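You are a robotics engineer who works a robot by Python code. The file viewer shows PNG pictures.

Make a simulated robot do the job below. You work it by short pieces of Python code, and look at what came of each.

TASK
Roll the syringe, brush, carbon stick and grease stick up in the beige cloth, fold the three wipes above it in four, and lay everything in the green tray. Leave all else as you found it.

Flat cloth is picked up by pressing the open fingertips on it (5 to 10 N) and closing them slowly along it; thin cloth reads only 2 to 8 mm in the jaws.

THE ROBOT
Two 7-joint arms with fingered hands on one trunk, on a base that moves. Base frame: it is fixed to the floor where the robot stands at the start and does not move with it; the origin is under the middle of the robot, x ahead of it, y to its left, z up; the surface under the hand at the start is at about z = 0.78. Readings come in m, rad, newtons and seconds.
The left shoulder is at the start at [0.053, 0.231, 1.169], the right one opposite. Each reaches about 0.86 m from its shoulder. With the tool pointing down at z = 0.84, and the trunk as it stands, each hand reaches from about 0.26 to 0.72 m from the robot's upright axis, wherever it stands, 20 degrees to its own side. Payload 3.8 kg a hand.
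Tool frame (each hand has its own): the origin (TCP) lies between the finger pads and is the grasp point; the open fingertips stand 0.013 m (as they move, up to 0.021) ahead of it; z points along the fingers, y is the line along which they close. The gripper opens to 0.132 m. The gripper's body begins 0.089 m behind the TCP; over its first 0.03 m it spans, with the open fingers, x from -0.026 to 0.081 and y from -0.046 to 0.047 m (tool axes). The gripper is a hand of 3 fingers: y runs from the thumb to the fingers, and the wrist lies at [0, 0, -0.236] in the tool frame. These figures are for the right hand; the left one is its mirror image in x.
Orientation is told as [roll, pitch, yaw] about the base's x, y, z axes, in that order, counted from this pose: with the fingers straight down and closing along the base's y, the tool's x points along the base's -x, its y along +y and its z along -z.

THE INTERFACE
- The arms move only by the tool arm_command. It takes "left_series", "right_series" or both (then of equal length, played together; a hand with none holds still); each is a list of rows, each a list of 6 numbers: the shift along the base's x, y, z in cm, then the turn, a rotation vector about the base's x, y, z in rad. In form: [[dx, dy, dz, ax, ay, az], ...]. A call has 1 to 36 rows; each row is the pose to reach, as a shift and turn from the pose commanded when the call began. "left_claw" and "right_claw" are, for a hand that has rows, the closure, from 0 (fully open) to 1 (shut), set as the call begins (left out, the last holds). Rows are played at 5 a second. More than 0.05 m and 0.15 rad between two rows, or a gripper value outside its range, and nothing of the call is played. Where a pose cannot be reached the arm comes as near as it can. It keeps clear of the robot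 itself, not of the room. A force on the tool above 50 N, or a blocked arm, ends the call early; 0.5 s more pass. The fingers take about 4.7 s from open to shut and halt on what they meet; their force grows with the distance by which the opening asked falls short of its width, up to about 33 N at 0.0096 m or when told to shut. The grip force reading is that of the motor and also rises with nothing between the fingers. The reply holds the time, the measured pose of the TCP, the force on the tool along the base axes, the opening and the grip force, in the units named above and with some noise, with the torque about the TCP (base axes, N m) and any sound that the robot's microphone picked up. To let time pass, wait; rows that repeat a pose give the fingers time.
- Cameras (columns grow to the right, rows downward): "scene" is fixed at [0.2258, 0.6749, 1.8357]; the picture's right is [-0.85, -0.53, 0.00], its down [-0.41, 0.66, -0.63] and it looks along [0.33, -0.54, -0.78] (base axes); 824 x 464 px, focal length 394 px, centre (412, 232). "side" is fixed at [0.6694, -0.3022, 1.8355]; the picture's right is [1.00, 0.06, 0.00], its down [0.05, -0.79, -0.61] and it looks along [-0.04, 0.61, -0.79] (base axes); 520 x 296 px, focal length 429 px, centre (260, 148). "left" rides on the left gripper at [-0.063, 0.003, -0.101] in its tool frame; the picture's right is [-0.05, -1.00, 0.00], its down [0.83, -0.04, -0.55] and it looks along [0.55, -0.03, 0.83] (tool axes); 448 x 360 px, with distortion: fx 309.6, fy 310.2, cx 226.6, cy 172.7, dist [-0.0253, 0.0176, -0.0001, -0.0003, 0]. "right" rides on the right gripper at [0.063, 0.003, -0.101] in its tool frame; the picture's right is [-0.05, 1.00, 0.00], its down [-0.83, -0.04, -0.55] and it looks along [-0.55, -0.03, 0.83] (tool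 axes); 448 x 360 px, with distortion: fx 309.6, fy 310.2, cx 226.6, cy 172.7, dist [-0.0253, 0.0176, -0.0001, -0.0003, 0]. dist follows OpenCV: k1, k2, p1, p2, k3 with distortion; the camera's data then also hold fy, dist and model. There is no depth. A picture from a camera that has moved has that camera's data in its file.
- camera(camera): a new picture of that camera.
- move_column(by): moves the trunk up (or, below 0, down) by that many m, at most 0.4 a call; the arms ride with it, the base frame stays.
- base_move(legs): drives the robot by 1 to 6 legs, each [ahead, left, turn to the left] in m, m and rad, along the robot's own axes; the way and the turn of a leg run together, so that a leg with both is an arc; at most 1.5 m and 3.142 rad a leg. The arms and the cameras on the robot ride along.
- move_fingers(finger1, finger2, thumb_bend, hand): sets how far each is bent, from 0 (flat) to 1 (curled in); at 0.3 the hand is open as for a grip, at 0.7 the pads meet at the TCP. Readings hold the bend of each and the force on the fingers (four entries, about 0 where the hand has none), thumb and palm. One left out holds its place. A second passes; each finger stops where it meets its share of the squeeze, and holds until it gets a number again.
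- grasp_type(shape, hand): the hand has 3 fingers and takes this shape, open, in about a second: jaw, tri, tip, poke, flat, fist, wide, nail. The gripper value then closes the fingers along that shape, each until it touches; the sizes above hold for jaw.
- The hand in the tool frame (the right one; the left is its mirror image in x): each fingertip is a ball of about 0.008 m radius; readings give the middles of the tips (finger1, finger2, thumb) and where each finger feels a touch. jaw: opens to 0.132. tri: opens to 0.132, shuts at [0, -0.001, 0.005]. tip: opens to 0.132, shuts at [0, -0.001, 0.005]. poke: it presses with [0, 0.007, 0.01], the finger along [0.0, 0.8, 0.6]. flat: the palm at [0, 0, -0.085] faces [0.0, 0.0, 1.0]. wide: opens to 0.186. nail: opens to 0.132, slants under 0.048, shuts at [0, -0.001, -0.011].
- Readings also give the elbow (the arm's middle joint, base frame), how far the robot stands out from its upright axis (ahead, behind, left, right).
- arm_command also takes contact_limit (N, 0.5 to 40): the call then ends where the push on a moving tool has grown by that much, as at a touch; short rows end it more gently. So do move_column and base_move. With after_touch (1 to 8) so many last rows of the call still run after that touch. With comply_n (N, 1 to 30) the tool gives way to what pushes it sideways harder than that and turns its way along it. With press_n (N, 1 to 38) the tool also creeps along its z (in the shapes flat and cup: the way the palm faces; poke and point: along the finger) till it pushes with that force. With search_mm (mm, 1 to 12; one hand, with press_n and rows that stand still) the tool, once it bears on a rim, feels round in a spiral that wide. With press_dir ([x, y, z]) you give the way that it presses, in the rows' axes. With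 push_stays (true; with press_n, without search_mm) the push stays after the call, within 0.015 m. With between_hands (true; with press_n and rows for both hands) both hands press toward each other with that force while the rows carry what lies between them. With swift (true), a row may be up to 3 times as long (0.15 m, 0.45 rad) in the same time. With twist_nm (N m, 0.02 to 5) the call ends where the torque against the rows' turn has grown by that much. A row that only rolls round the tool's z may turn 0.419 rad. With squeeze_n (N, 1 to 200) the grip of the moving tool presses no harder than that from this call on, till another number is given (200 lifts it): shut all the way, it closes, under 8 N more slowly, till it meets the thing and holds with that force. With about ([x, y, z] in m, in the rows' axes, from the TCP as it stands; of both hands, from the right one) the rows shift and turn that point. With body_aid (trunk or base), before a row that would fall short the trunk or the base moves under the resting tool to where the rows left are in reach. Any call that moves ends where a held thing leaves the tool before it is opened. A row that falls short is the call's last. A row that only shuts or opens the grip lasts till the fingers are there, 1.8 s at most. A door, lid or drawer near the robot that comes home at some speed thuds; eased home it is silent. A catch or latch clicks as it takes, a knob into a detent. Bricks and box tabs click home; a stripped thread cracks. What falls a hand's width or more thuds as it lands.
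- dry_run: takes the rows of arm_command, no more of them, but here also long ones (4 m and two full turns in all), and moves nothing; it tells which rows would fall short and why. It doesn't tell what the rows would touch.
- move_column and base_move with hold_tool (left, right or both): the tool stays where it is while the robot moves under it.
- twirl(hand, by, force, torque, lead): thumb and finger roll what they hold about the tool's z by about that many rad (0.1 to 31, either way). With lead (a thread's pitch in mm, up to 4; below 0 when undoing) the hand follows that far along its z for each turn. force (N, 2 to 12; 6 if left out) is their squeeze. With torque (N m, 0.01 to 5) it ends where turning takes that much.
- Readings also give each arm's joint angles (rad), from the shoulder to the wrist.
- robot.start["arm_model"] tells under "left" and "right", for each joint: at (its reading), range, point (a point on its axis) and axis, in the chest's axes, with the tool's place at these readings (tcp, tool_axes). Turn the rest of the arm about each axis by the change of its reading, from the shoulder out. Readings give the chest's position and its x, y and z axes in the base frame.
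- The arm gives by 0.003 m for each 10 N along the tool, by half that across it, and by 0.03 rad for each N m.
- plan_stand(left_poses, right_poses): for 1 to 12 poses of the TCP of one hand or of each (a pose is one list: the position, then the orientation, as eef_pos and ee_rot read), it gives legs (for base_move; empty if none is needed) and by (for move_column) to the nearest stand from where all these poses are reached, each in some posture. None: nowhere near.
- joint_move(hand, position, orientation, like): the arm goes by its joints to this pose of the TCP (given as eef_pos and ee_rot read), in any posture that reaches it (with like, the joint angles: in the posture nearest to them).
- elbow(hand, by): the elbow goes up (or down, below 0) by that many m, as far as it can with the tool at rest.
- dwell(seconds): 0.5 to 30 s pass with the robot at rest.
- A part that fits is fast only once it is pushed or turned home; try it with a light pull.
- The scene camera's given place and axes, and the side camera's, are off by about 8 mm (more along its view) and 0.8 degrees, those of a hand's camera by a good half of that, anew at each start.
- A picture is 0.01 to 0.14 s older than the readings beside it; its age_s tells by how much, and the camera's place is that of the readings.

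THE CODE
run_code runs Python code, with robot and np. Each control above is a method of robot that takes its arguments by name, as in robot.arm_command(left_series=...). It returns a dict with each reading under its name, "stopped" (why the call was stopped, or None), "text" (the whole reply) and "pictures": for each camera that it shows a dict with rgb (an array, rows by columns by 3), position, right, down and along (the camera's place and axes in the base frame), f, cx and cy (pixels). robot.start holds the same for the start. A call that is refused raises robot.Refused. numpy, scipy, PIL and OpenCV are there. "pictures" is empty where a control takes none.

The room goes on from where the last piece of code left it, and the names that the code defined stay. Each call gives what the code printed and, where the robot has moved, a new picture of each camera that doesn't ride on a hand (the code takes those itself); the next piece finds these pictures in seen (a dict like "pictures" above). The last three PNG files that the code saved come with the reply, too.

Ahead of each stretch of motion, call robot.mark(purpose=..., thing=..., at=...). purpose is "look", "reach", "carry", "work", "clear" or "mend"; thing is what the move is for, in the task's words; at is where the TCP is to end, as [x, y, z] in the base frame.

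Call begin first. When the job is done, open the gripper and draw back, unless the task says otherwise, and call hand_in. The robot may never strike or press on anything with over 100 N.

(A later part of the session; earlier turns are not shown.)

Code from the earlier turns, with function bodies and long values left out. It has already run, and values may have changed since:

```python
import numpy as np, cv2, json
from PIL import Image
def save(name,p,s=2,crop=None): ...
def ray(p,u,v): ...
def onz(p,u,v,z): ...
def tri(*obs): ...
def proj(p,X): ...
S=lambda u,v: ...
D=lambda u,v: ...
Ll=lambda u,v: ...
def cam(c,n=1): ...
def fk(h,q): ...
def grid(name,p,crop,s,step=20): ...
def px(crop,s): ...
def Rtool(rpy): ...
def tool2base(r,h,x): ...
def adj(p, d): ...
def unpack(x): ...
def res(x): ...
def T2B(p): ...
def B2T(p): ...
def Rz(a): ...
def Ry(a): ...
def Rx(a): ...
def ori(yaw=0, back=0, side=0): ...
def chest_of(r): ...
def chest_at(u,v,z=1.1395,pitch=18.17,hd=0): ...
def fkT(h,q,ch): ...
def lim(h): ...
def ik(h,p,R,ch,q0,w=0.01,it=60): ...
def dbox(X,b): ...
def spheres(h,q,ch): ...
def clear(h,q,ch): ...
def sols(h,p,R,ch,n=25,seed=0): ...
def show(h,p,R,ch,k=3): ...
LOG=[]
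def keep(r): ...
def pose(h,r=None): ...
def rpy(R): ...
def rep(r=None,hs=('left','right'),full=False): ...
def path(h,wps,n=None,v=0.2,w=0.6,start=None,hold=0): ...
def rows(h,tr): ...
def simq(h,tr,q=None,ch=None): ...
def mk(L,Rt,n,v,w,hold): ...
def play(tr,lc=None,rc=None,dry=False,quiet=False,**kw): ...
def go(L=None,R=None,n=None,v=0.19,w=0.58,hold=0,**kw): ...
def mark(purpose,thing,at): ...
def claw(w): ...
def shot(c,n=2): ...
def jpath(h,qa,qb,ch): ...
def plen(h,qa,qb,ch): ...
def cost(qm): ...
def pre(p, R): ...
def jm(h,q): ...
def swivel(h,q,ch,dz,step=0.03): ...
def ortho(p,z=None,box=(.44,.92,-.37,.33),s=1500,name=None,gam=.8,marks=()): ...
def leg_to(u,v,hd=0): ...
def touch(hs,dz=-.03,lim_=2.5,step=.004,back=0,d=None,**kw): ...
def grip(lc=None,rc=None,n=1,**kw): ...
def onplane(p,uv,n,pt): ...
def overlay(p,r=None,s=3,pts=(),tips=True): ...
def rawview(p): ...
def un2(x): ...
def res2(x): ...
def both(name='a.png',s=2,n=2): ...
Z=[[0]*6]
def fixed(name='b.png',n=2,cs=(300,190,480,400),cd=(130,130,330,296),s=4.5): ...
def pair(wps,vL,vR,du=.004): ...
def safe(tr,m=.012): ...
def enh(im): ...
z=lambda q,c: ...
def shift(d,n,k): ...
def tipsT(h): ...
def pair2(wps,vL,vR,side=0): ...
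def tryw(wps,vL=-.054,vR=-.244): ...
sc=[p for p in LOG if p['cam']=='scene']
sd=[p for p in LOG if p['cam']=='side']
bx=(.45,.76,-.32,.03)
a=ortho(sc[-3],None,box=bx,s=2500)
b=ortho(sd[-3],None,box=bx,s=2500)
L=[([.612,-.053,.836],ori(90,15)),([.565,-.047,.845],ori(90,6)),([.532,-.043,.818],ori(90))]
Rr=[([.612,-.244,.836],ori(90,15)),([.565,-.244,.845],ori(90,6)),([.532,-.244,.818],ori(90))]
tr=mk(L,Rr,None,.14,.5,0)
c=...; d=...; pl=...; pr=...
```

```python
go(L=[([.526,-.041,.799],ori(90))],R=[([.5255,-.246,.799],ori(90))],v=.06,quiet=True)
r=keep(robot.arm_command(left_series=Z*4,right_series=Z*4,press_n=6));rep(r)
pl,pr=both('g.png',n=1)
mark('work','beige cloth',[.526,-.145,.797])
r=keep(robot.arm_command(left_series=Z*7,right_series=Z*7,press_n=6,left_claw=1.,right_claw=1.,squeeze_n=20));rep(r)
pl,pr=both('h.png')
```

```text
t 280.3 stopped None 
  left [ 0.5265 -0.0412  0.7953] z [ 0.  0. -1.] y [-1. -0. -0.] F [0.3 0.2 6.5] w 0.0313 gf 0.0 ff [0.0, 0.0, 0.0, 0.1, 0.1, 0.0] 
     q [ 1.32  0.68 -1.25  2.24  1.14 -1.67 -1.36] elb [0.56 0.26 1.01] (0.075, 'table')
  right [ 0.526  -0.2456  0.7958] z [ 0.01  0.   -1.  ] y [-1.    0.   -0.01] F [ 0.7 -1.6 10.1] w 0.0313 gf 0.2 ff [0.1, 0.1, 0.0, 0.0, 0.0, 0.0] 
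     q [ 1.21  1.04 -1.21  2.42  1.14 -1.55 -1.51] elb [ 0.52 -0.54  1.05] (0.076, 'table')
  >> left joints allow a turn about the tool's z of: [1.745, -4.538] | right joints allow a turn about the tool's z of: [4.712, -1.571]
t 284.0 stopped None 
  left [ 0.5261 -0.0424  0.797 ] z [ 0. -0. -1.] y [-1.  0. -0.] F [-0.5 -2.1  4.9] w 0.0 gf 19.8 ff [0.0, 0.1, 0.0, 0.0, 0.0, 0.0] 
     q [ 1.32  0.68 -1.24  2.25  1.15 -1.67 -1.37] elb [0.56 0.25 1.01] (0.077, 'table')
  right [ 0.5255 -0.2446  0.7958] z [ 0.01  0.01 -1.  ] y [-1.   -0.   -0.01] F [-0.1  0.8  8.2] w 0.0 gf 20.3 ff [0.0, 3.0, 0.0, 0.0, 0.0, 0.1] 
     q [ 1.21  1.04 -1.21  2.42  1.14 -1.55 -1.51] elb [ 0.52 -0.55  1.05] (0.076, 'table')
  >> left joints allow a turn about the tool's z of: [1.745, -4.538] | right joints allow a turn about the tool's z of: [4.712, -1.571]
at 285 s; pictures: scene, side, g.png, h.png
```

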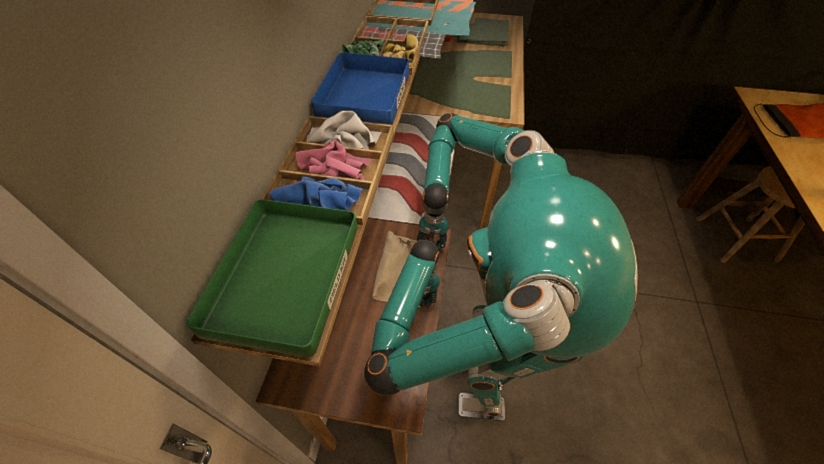

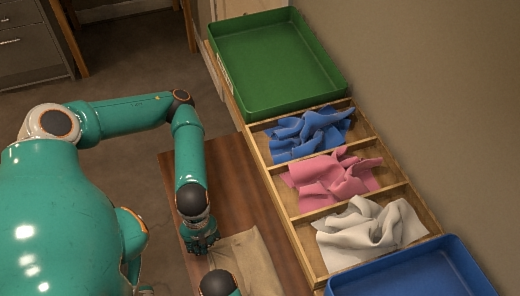

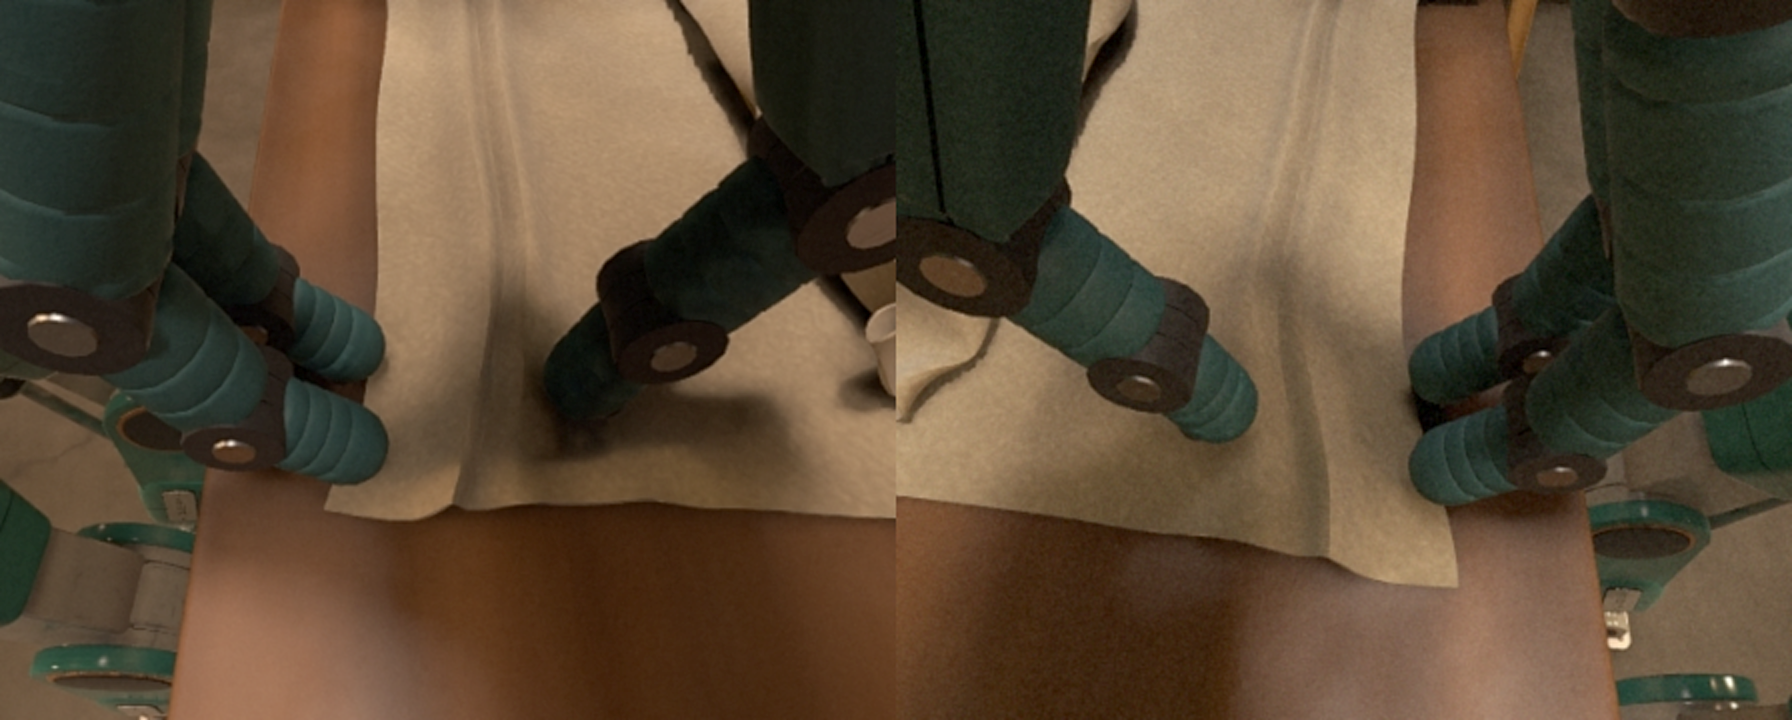

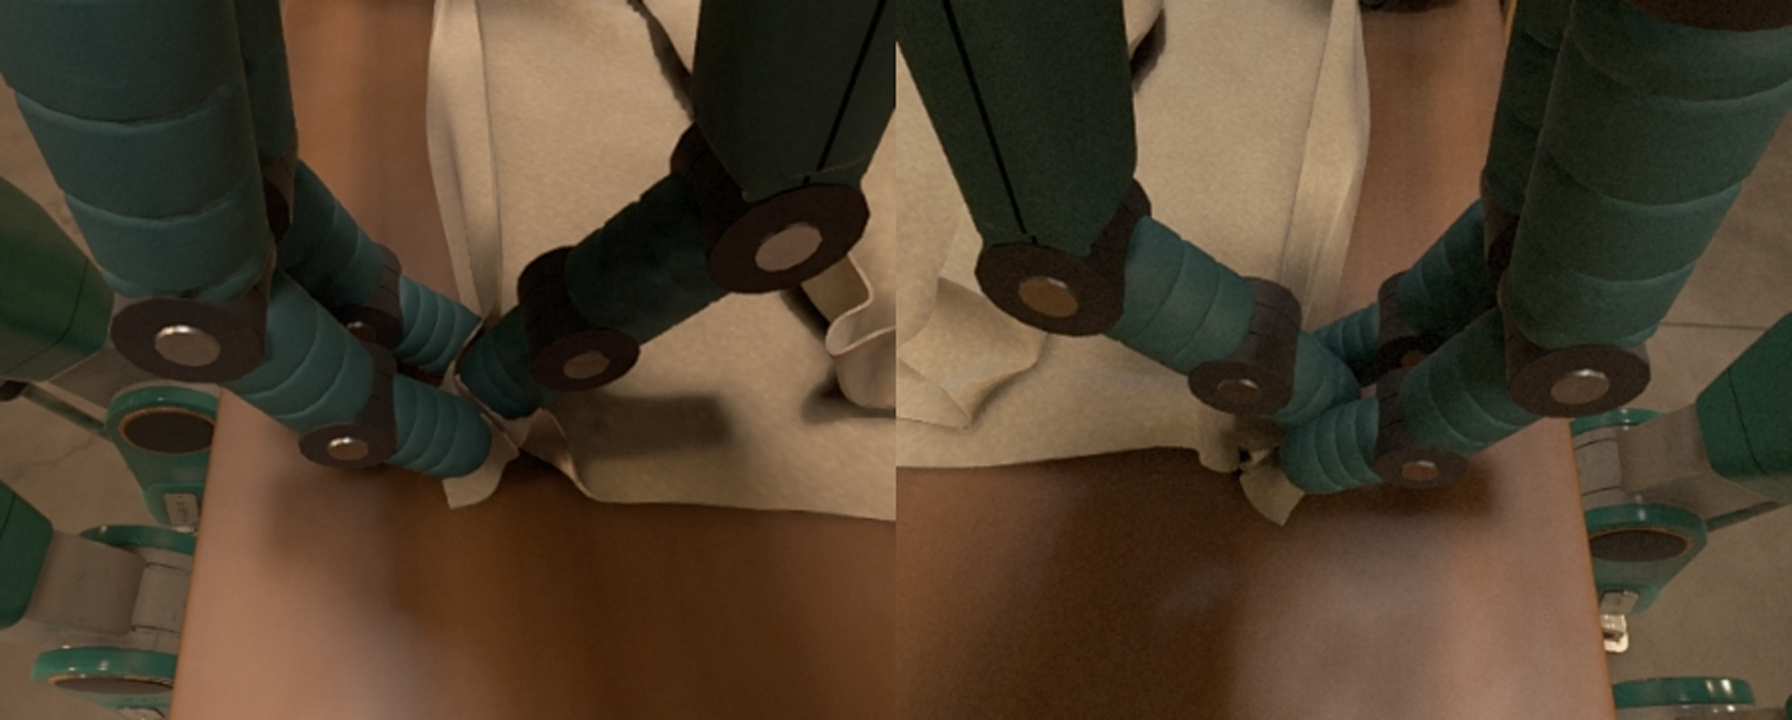

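```python
mark('work','beige cloth',[.69,-.145,.83])
go(L=[([.532,-.043,.815],ori(90)),([.55,-.044,.835],ori(90))],R=[([.532,-.245,.815],ori(90)),([.55,-.244,.835],ori(90))],v=.08)
pl,pr=both('h.png')
```

```text
t 286.1 stopped None 
  left [ 0.5501 -0.0429  0.8327] z [ 0.  0. -1.] y [-1.  0.  0.] F [-0.3 -2.  -0.5] w 0.0 gf 19.8 ff [0.1, 0.0, 0.0, 0.0, 0.0, 0.0] 
     q [ 1.4   0.7  -1.17  2.21  1.26 -1.7  -1.4 ] elb [0.57 0.25 1.04] (0.07, 'shelf')
  right [ 0.55   -0.2444  0.8323] z [-0. -0. -1.] y [-1. -0.  0.] F [0.4 1.  0.3] w 0.0 gf 20.0 ff [0.1, 0.0, 0.2, 0.0, 0.0, 0.0] 
     q [ 1.3   1.06 -1.14  2.38  1.3  -1.59 -1.55] elb [ 0.53 -0.54  1.07] (0.083, 'shelf')
  >> left joints allow a turn about the tool's z of: [1.571, -4.538] | right joints allow a turn about the tool's z of: [4.712, -1.396]
at 286 s; pictures: scene, side, h.png
```

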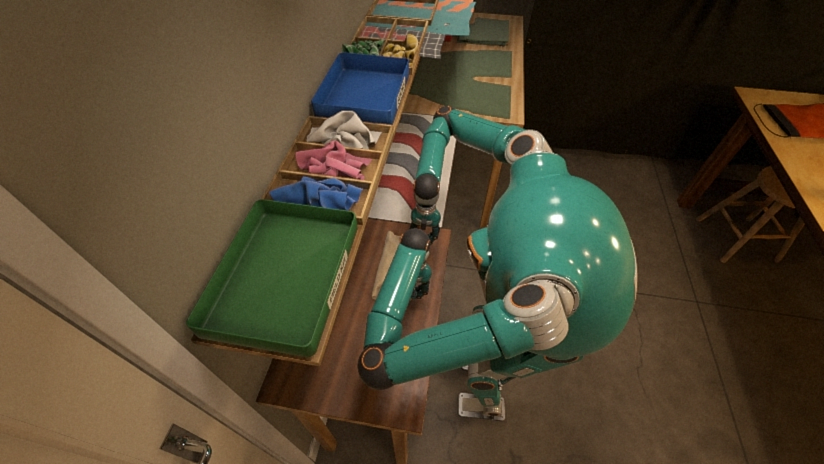

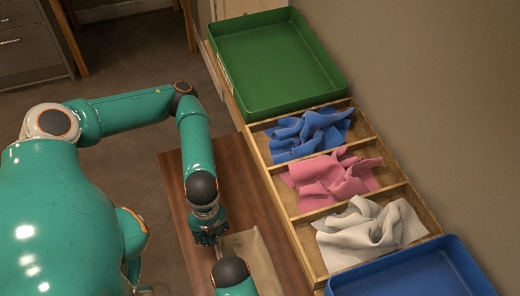

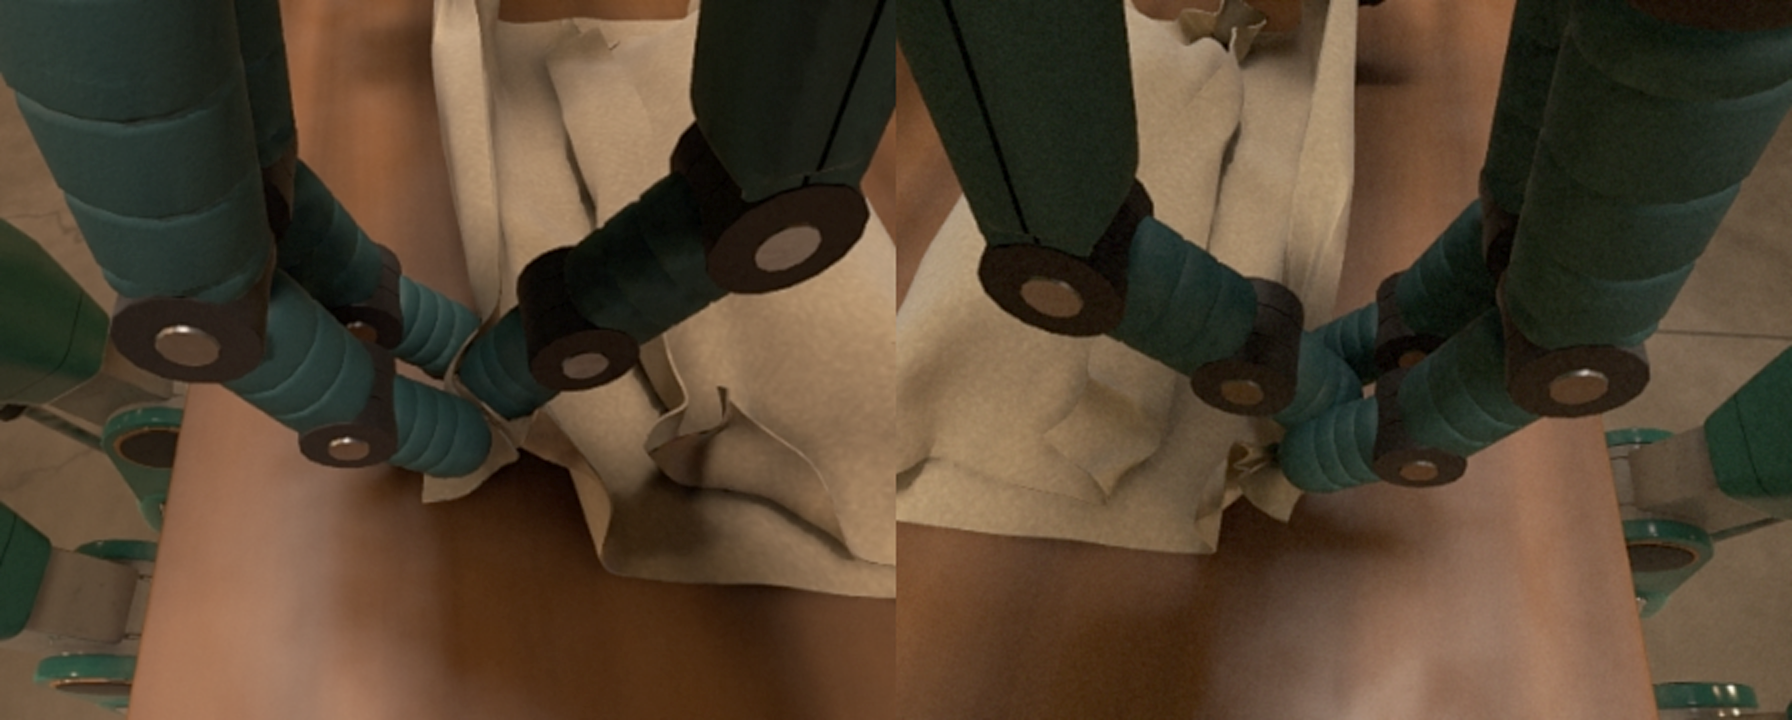

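```python
a,b=fixed('f.png')
bx=(.45,.76,-.32,.03)
A=ortho(a,.79,box=bx,s=2500);B=ortho(b,.79,box=bx,s=2500)
c=ortho(pl,0.79,box=bx,s=2500);d=ortho(pr,0.79,box=bx,s=2500)
Image.fromarray(np.vstack([np.hstack([A,B]),np.hstack([c,d])])).save('a.png')
```

```text
at 286 s; pictures: f.png, a.png
```

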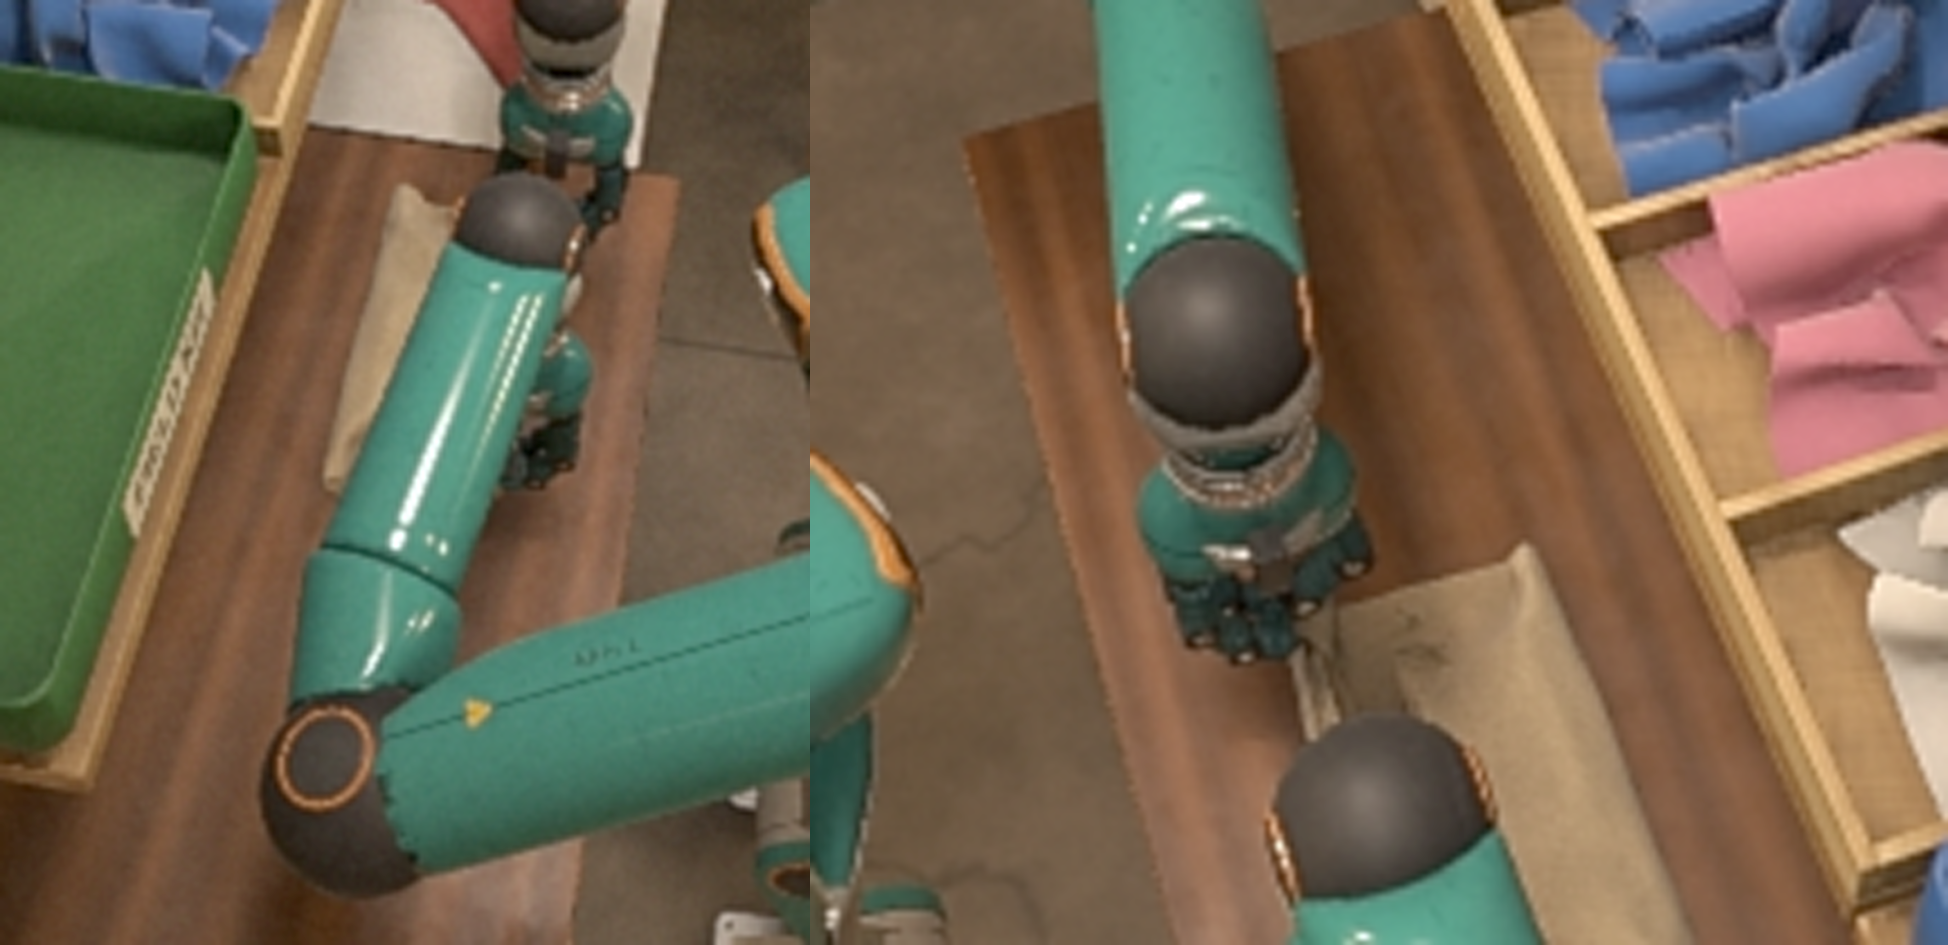

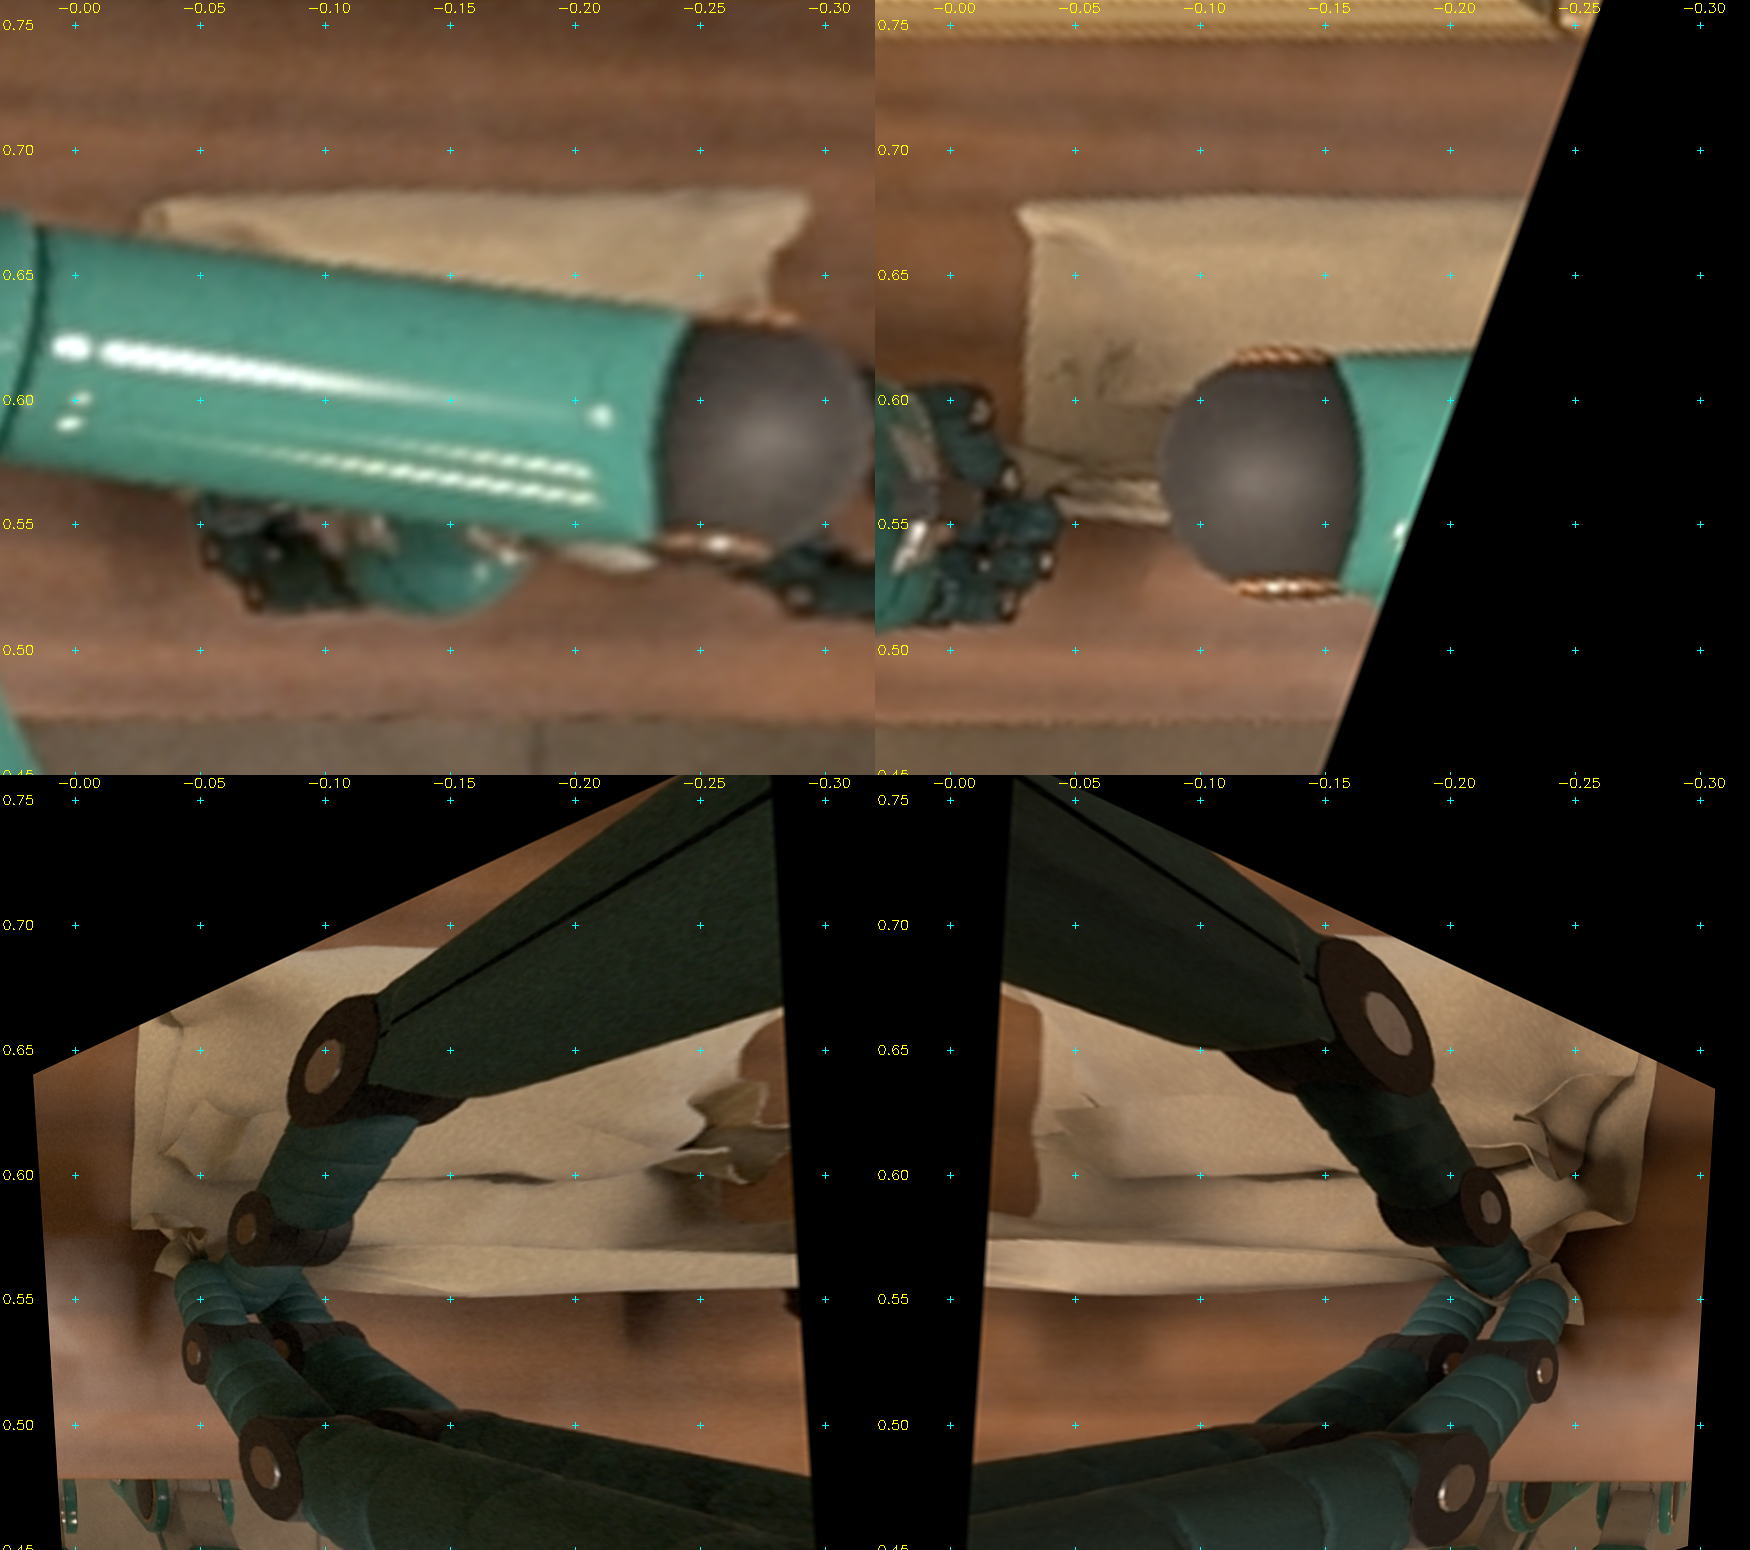

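```python
tr=tryw([(.578,.849,0),(.612,.853,0),(.645,.846,0),(.668,.837,0)],-.043,-.244)
if safe(tr):
    play(tr)
    pl,pr=both('h.png');fixed('f.png')
```

```text
[(0.578, 0.849, 0), (0.612, 0.853, 0), (0.645, 0.846, 0), (0.668, 0.837, 0)]
  sim left 9 (array([ 1.47,  0.69, -1.12,  1.81,  1.31, -1.64, -1.77]), array([0.58, 0.24, 1.06]), (0.01, 'shelf'), np.float64(0.0001))
  sim right 9 (array([ 1.39,  0.99, -1.11,  1.96,  1.37, -1.56, -1.88]), array([ 0.55, -0.52,  1.08]), (0.01, 'shelf'), np.float64(0.0001))
  sim left 9 (array([ 1.47,  0.69, -1.12,  1.81,  1.31, -1.64, -1.77]), array([0.58, 0.24, 1.06]), (0.01, 'shelf'), np.float64(0.0001))
  sim right 9 (array([ 1.39,  0.99, -1.11,  1.96,  1.37, -1.56, -1.88]), array([ 0.55, -0.52,  1.08]), (0.01, 'shelf'), np.float64(0.0001))
at 286 s; pictures: none, as the robot has not moved
```

```python
tr=tryw([(.578,.849,2),(.612,.853,5),(.645,.846,7),(.668,.837,8)],-.043,-.244)
if safe(tr):
    play(tr)
    pl,pr=both('h.png');fixed('f.png')
```

```text
[(0.578, 0.849, 2), (0.612, 0.853, 5), (0.645, 0.846, 7), (0.668, 0.837, 8)]
  sim left 9 (array([ 1.46,  0.71, -1.16,  1.93,  1.18, -1.62, -1.67]), array([0.58, 0.25, 1.06]), (0.023, 'shelf'), np.float64(0.0001))
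  sim right 9 (array([ 1.37,  1.02, -1.13,  2.09,  1.22, -1.52, -1.79]), array([ 0.54, -0.53,  1.08]), (0.023, 'shelf'), np.float64(0.0001))
  sim left 9 (array([ 1.46,  0.71, -1.16,  1.93,  1.18, -1.62, -1.67]), array([0.58, 0.25, 1.06]), (0.023, 'shelf'), np.float64(0.0001))
  sim right 9 (array([ 1.37,  1.02, -1.13,  2.09,  1.22, -1.52, -1.79]), array([ 0.54, -0.53,  1.08]), (0.023, 'shelf'), np.float64(0.0001))
t 288.6 stopped None 
  left [ 0.6685 -0.0427  0.8366] z [ 0.14  0.   -0.99] y [-0.99  0.   -0.14] F [-0.3 -1.4  0.1] w 0.0 gf 19.7 ff [0.0, 0.1, 0.1, 0.0, 0.0, 0.0] 
     q [ 1.46  0.71 -1.16  1.93  1.18 -1.62 -1.67] elb [0.58 0.25 1.06] (0.024, 'shelf')
  right [ 0.6688 -0.2444  0.8364] z [ 0.14 -0.   -0.99] y [-0.99 -0.   -0.14] F [ 0.1  1.3 -0.2] w 0.0 gf 20.0 ff [0.0, 0.0, 0.0, 0.1, 0.0, 0.1] 
     q [ 1.37  1.02 -1.13  2.08  1.22 -1.52 -1.79] elb [ 0.54 -0.53  1.08] (0.024, 'shelf')
  >> left joints allow a turn about the tool's z of: [1.396, -4.887] | right joints allow a turn about the tool's z of: [5.061, -1.222]
at 289 s; pictures: scene, side, h.png, f.png
```

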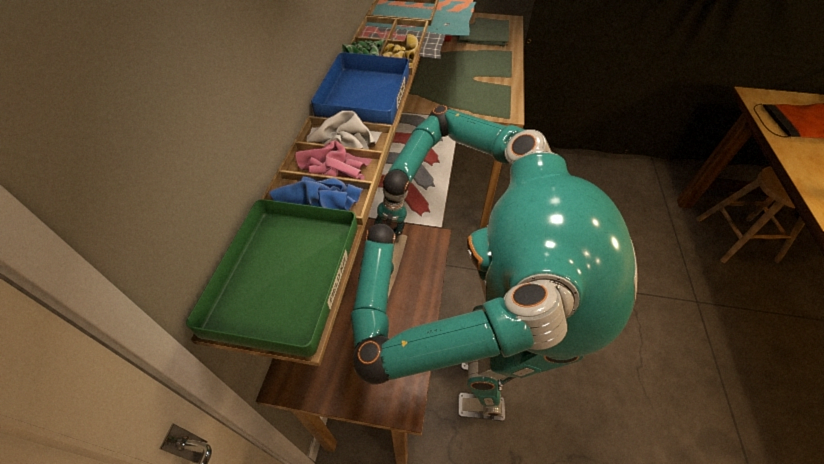

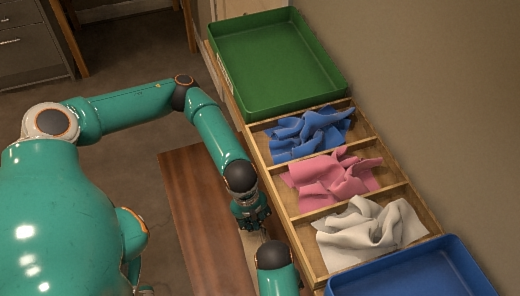

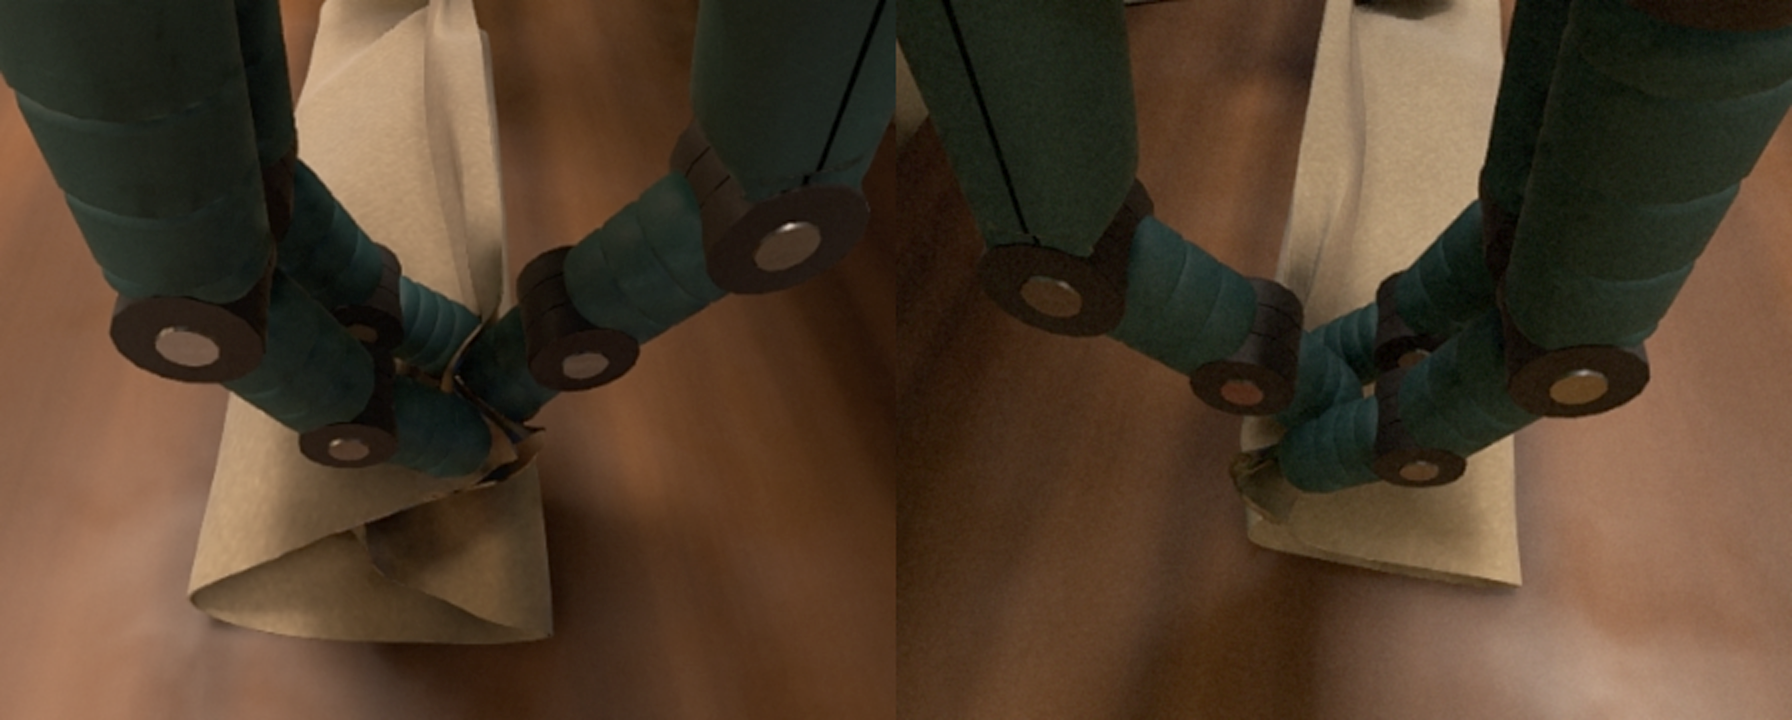

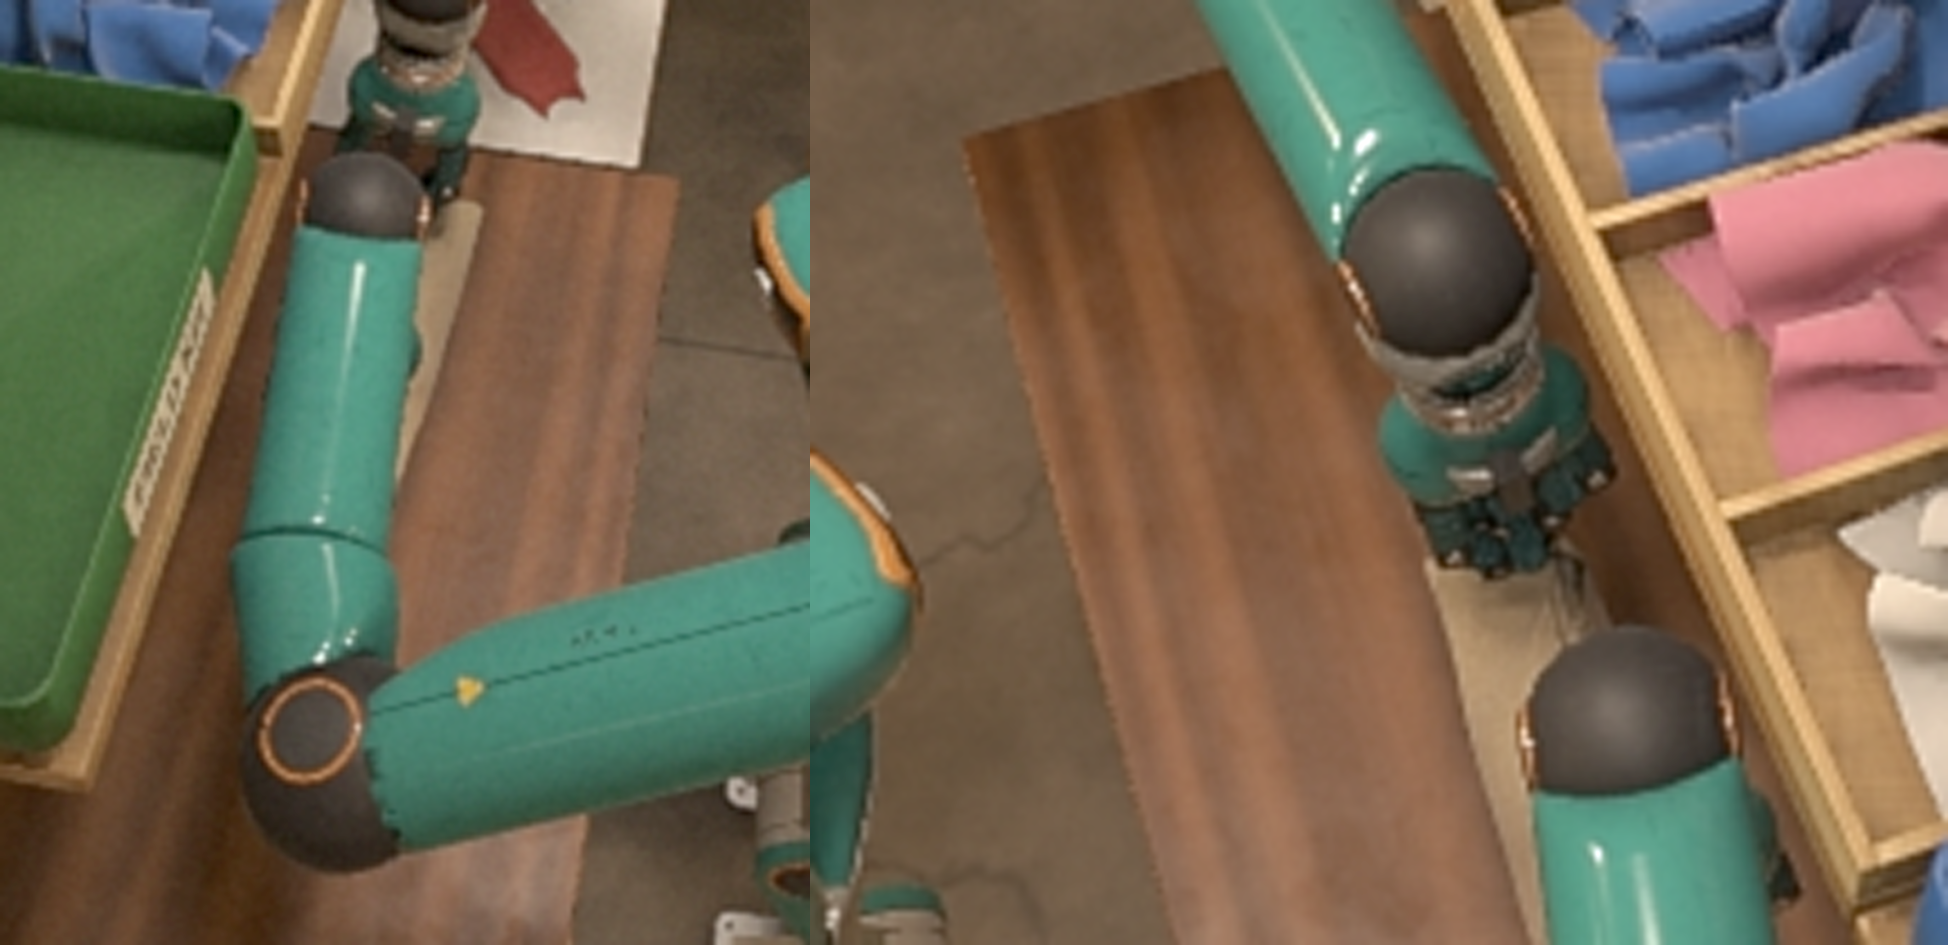

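```python
def quad(name,z=.79,bx=(.55,.76,-.32,.03),s=2500):
    a=[p for p in LOG if p['cam']=='scene'][-1];b=[p for p in LOG if p['cam']=='side'][-1]
    l=[p for p in LOG if p['cam']=='left'][-1];r=[p for p in LOG if p['cam']=='right'][-1]
    o=[ortho(p,z,box=bx,s=s) for p in (a,b,l,r)]
    Image.fromarray(np.vstack([np.hstack(o[:2]),np.hstack(o[2:])])).save(name)
quad('a.png')
```

```text
at 289 s; pictures: a.png
```

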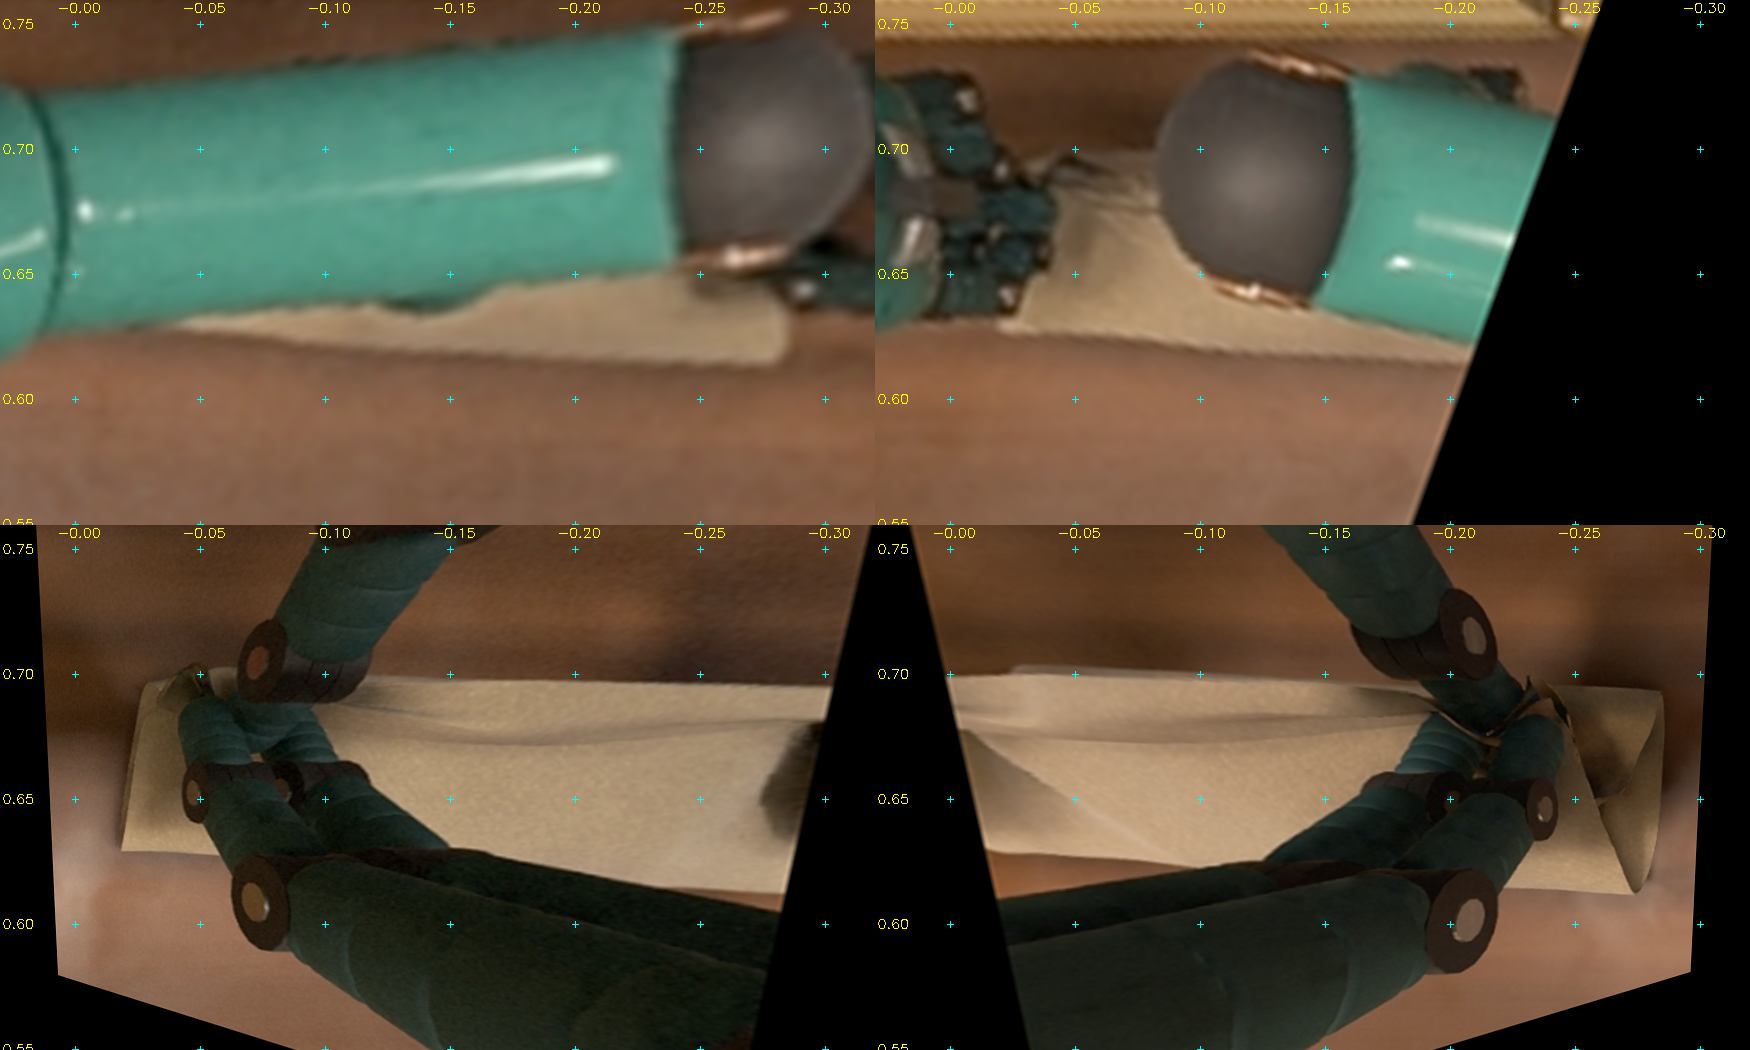

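```python
P=dict(L=[([.685,-.043,.832],ori(90,8)),([.703,-.043,.825],ori(90,6))],R=[([.688,-.244,.833],ori(90,8)),([.708,-.244,.826],ori(90,6))])
tr=mk(P['L'],P['R'],None,.05,.4,0)
if safe(tr):
    play(tr)
    pl,pr=both('h.png');fixed('f.png');quad('a.png')
```

```text
sim left 6 (array([ 1.47,  0.68, -1.16,  1.76,  1.2 , -1.57, -1.8 ]), array([0.58, 0.24, 1.06]), (0.023, 'shelf'), np.float64(0.0002))
  sim right 6 (array([ 1.39,  0.96, -1.13,  1.89,  1.25, -1.5 , -1.92]), array([ 0.55, -0.51,  1.08]), (0.021, 'shelf'), np.float64(0.0002))
t 290.3 stopped None 
  left [ 0.7025 -0.0438  0.8254] z [ 0.11 -0.   -0.99] y [-0.99 -0.01 -0.11] F [-0.3 -0.5  0.1] w 0.0 gf 20.1 ff [0.0, 0.1, 0.0, 0.1, 0.0, 0.1] 
     q [ 1.47  0.68 -1.16  1.76  1.2  -1.57 -1.8 ] elb [0.58 0.24 1.06] (0.026, 'shelf')
  right [ 0.7071 -0.244   0.8269] z [ 0.11 -0.   -0.99] y [-0.99  0.01 -0.11] F [ 0.   0.3 -0.2] w 0.0 gf 20.0 ff [0.1, 0.1, 0.1, 0.0, 0.0, 0.0] 
     q [ 1.39  0.96 -1.13  1.9   1.25 -1.5  -1.91] elb [ 0.55 -0.51  1.08] (0.021, 'shelf')
  >> left joints allow a turn about the tool's z of: [1.222, -5.061] | right joints allow a turn about the tool's z of: [5.236, -1.047]
at 290 s; pictures: scene, side, h.png, f.png, a.png
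```

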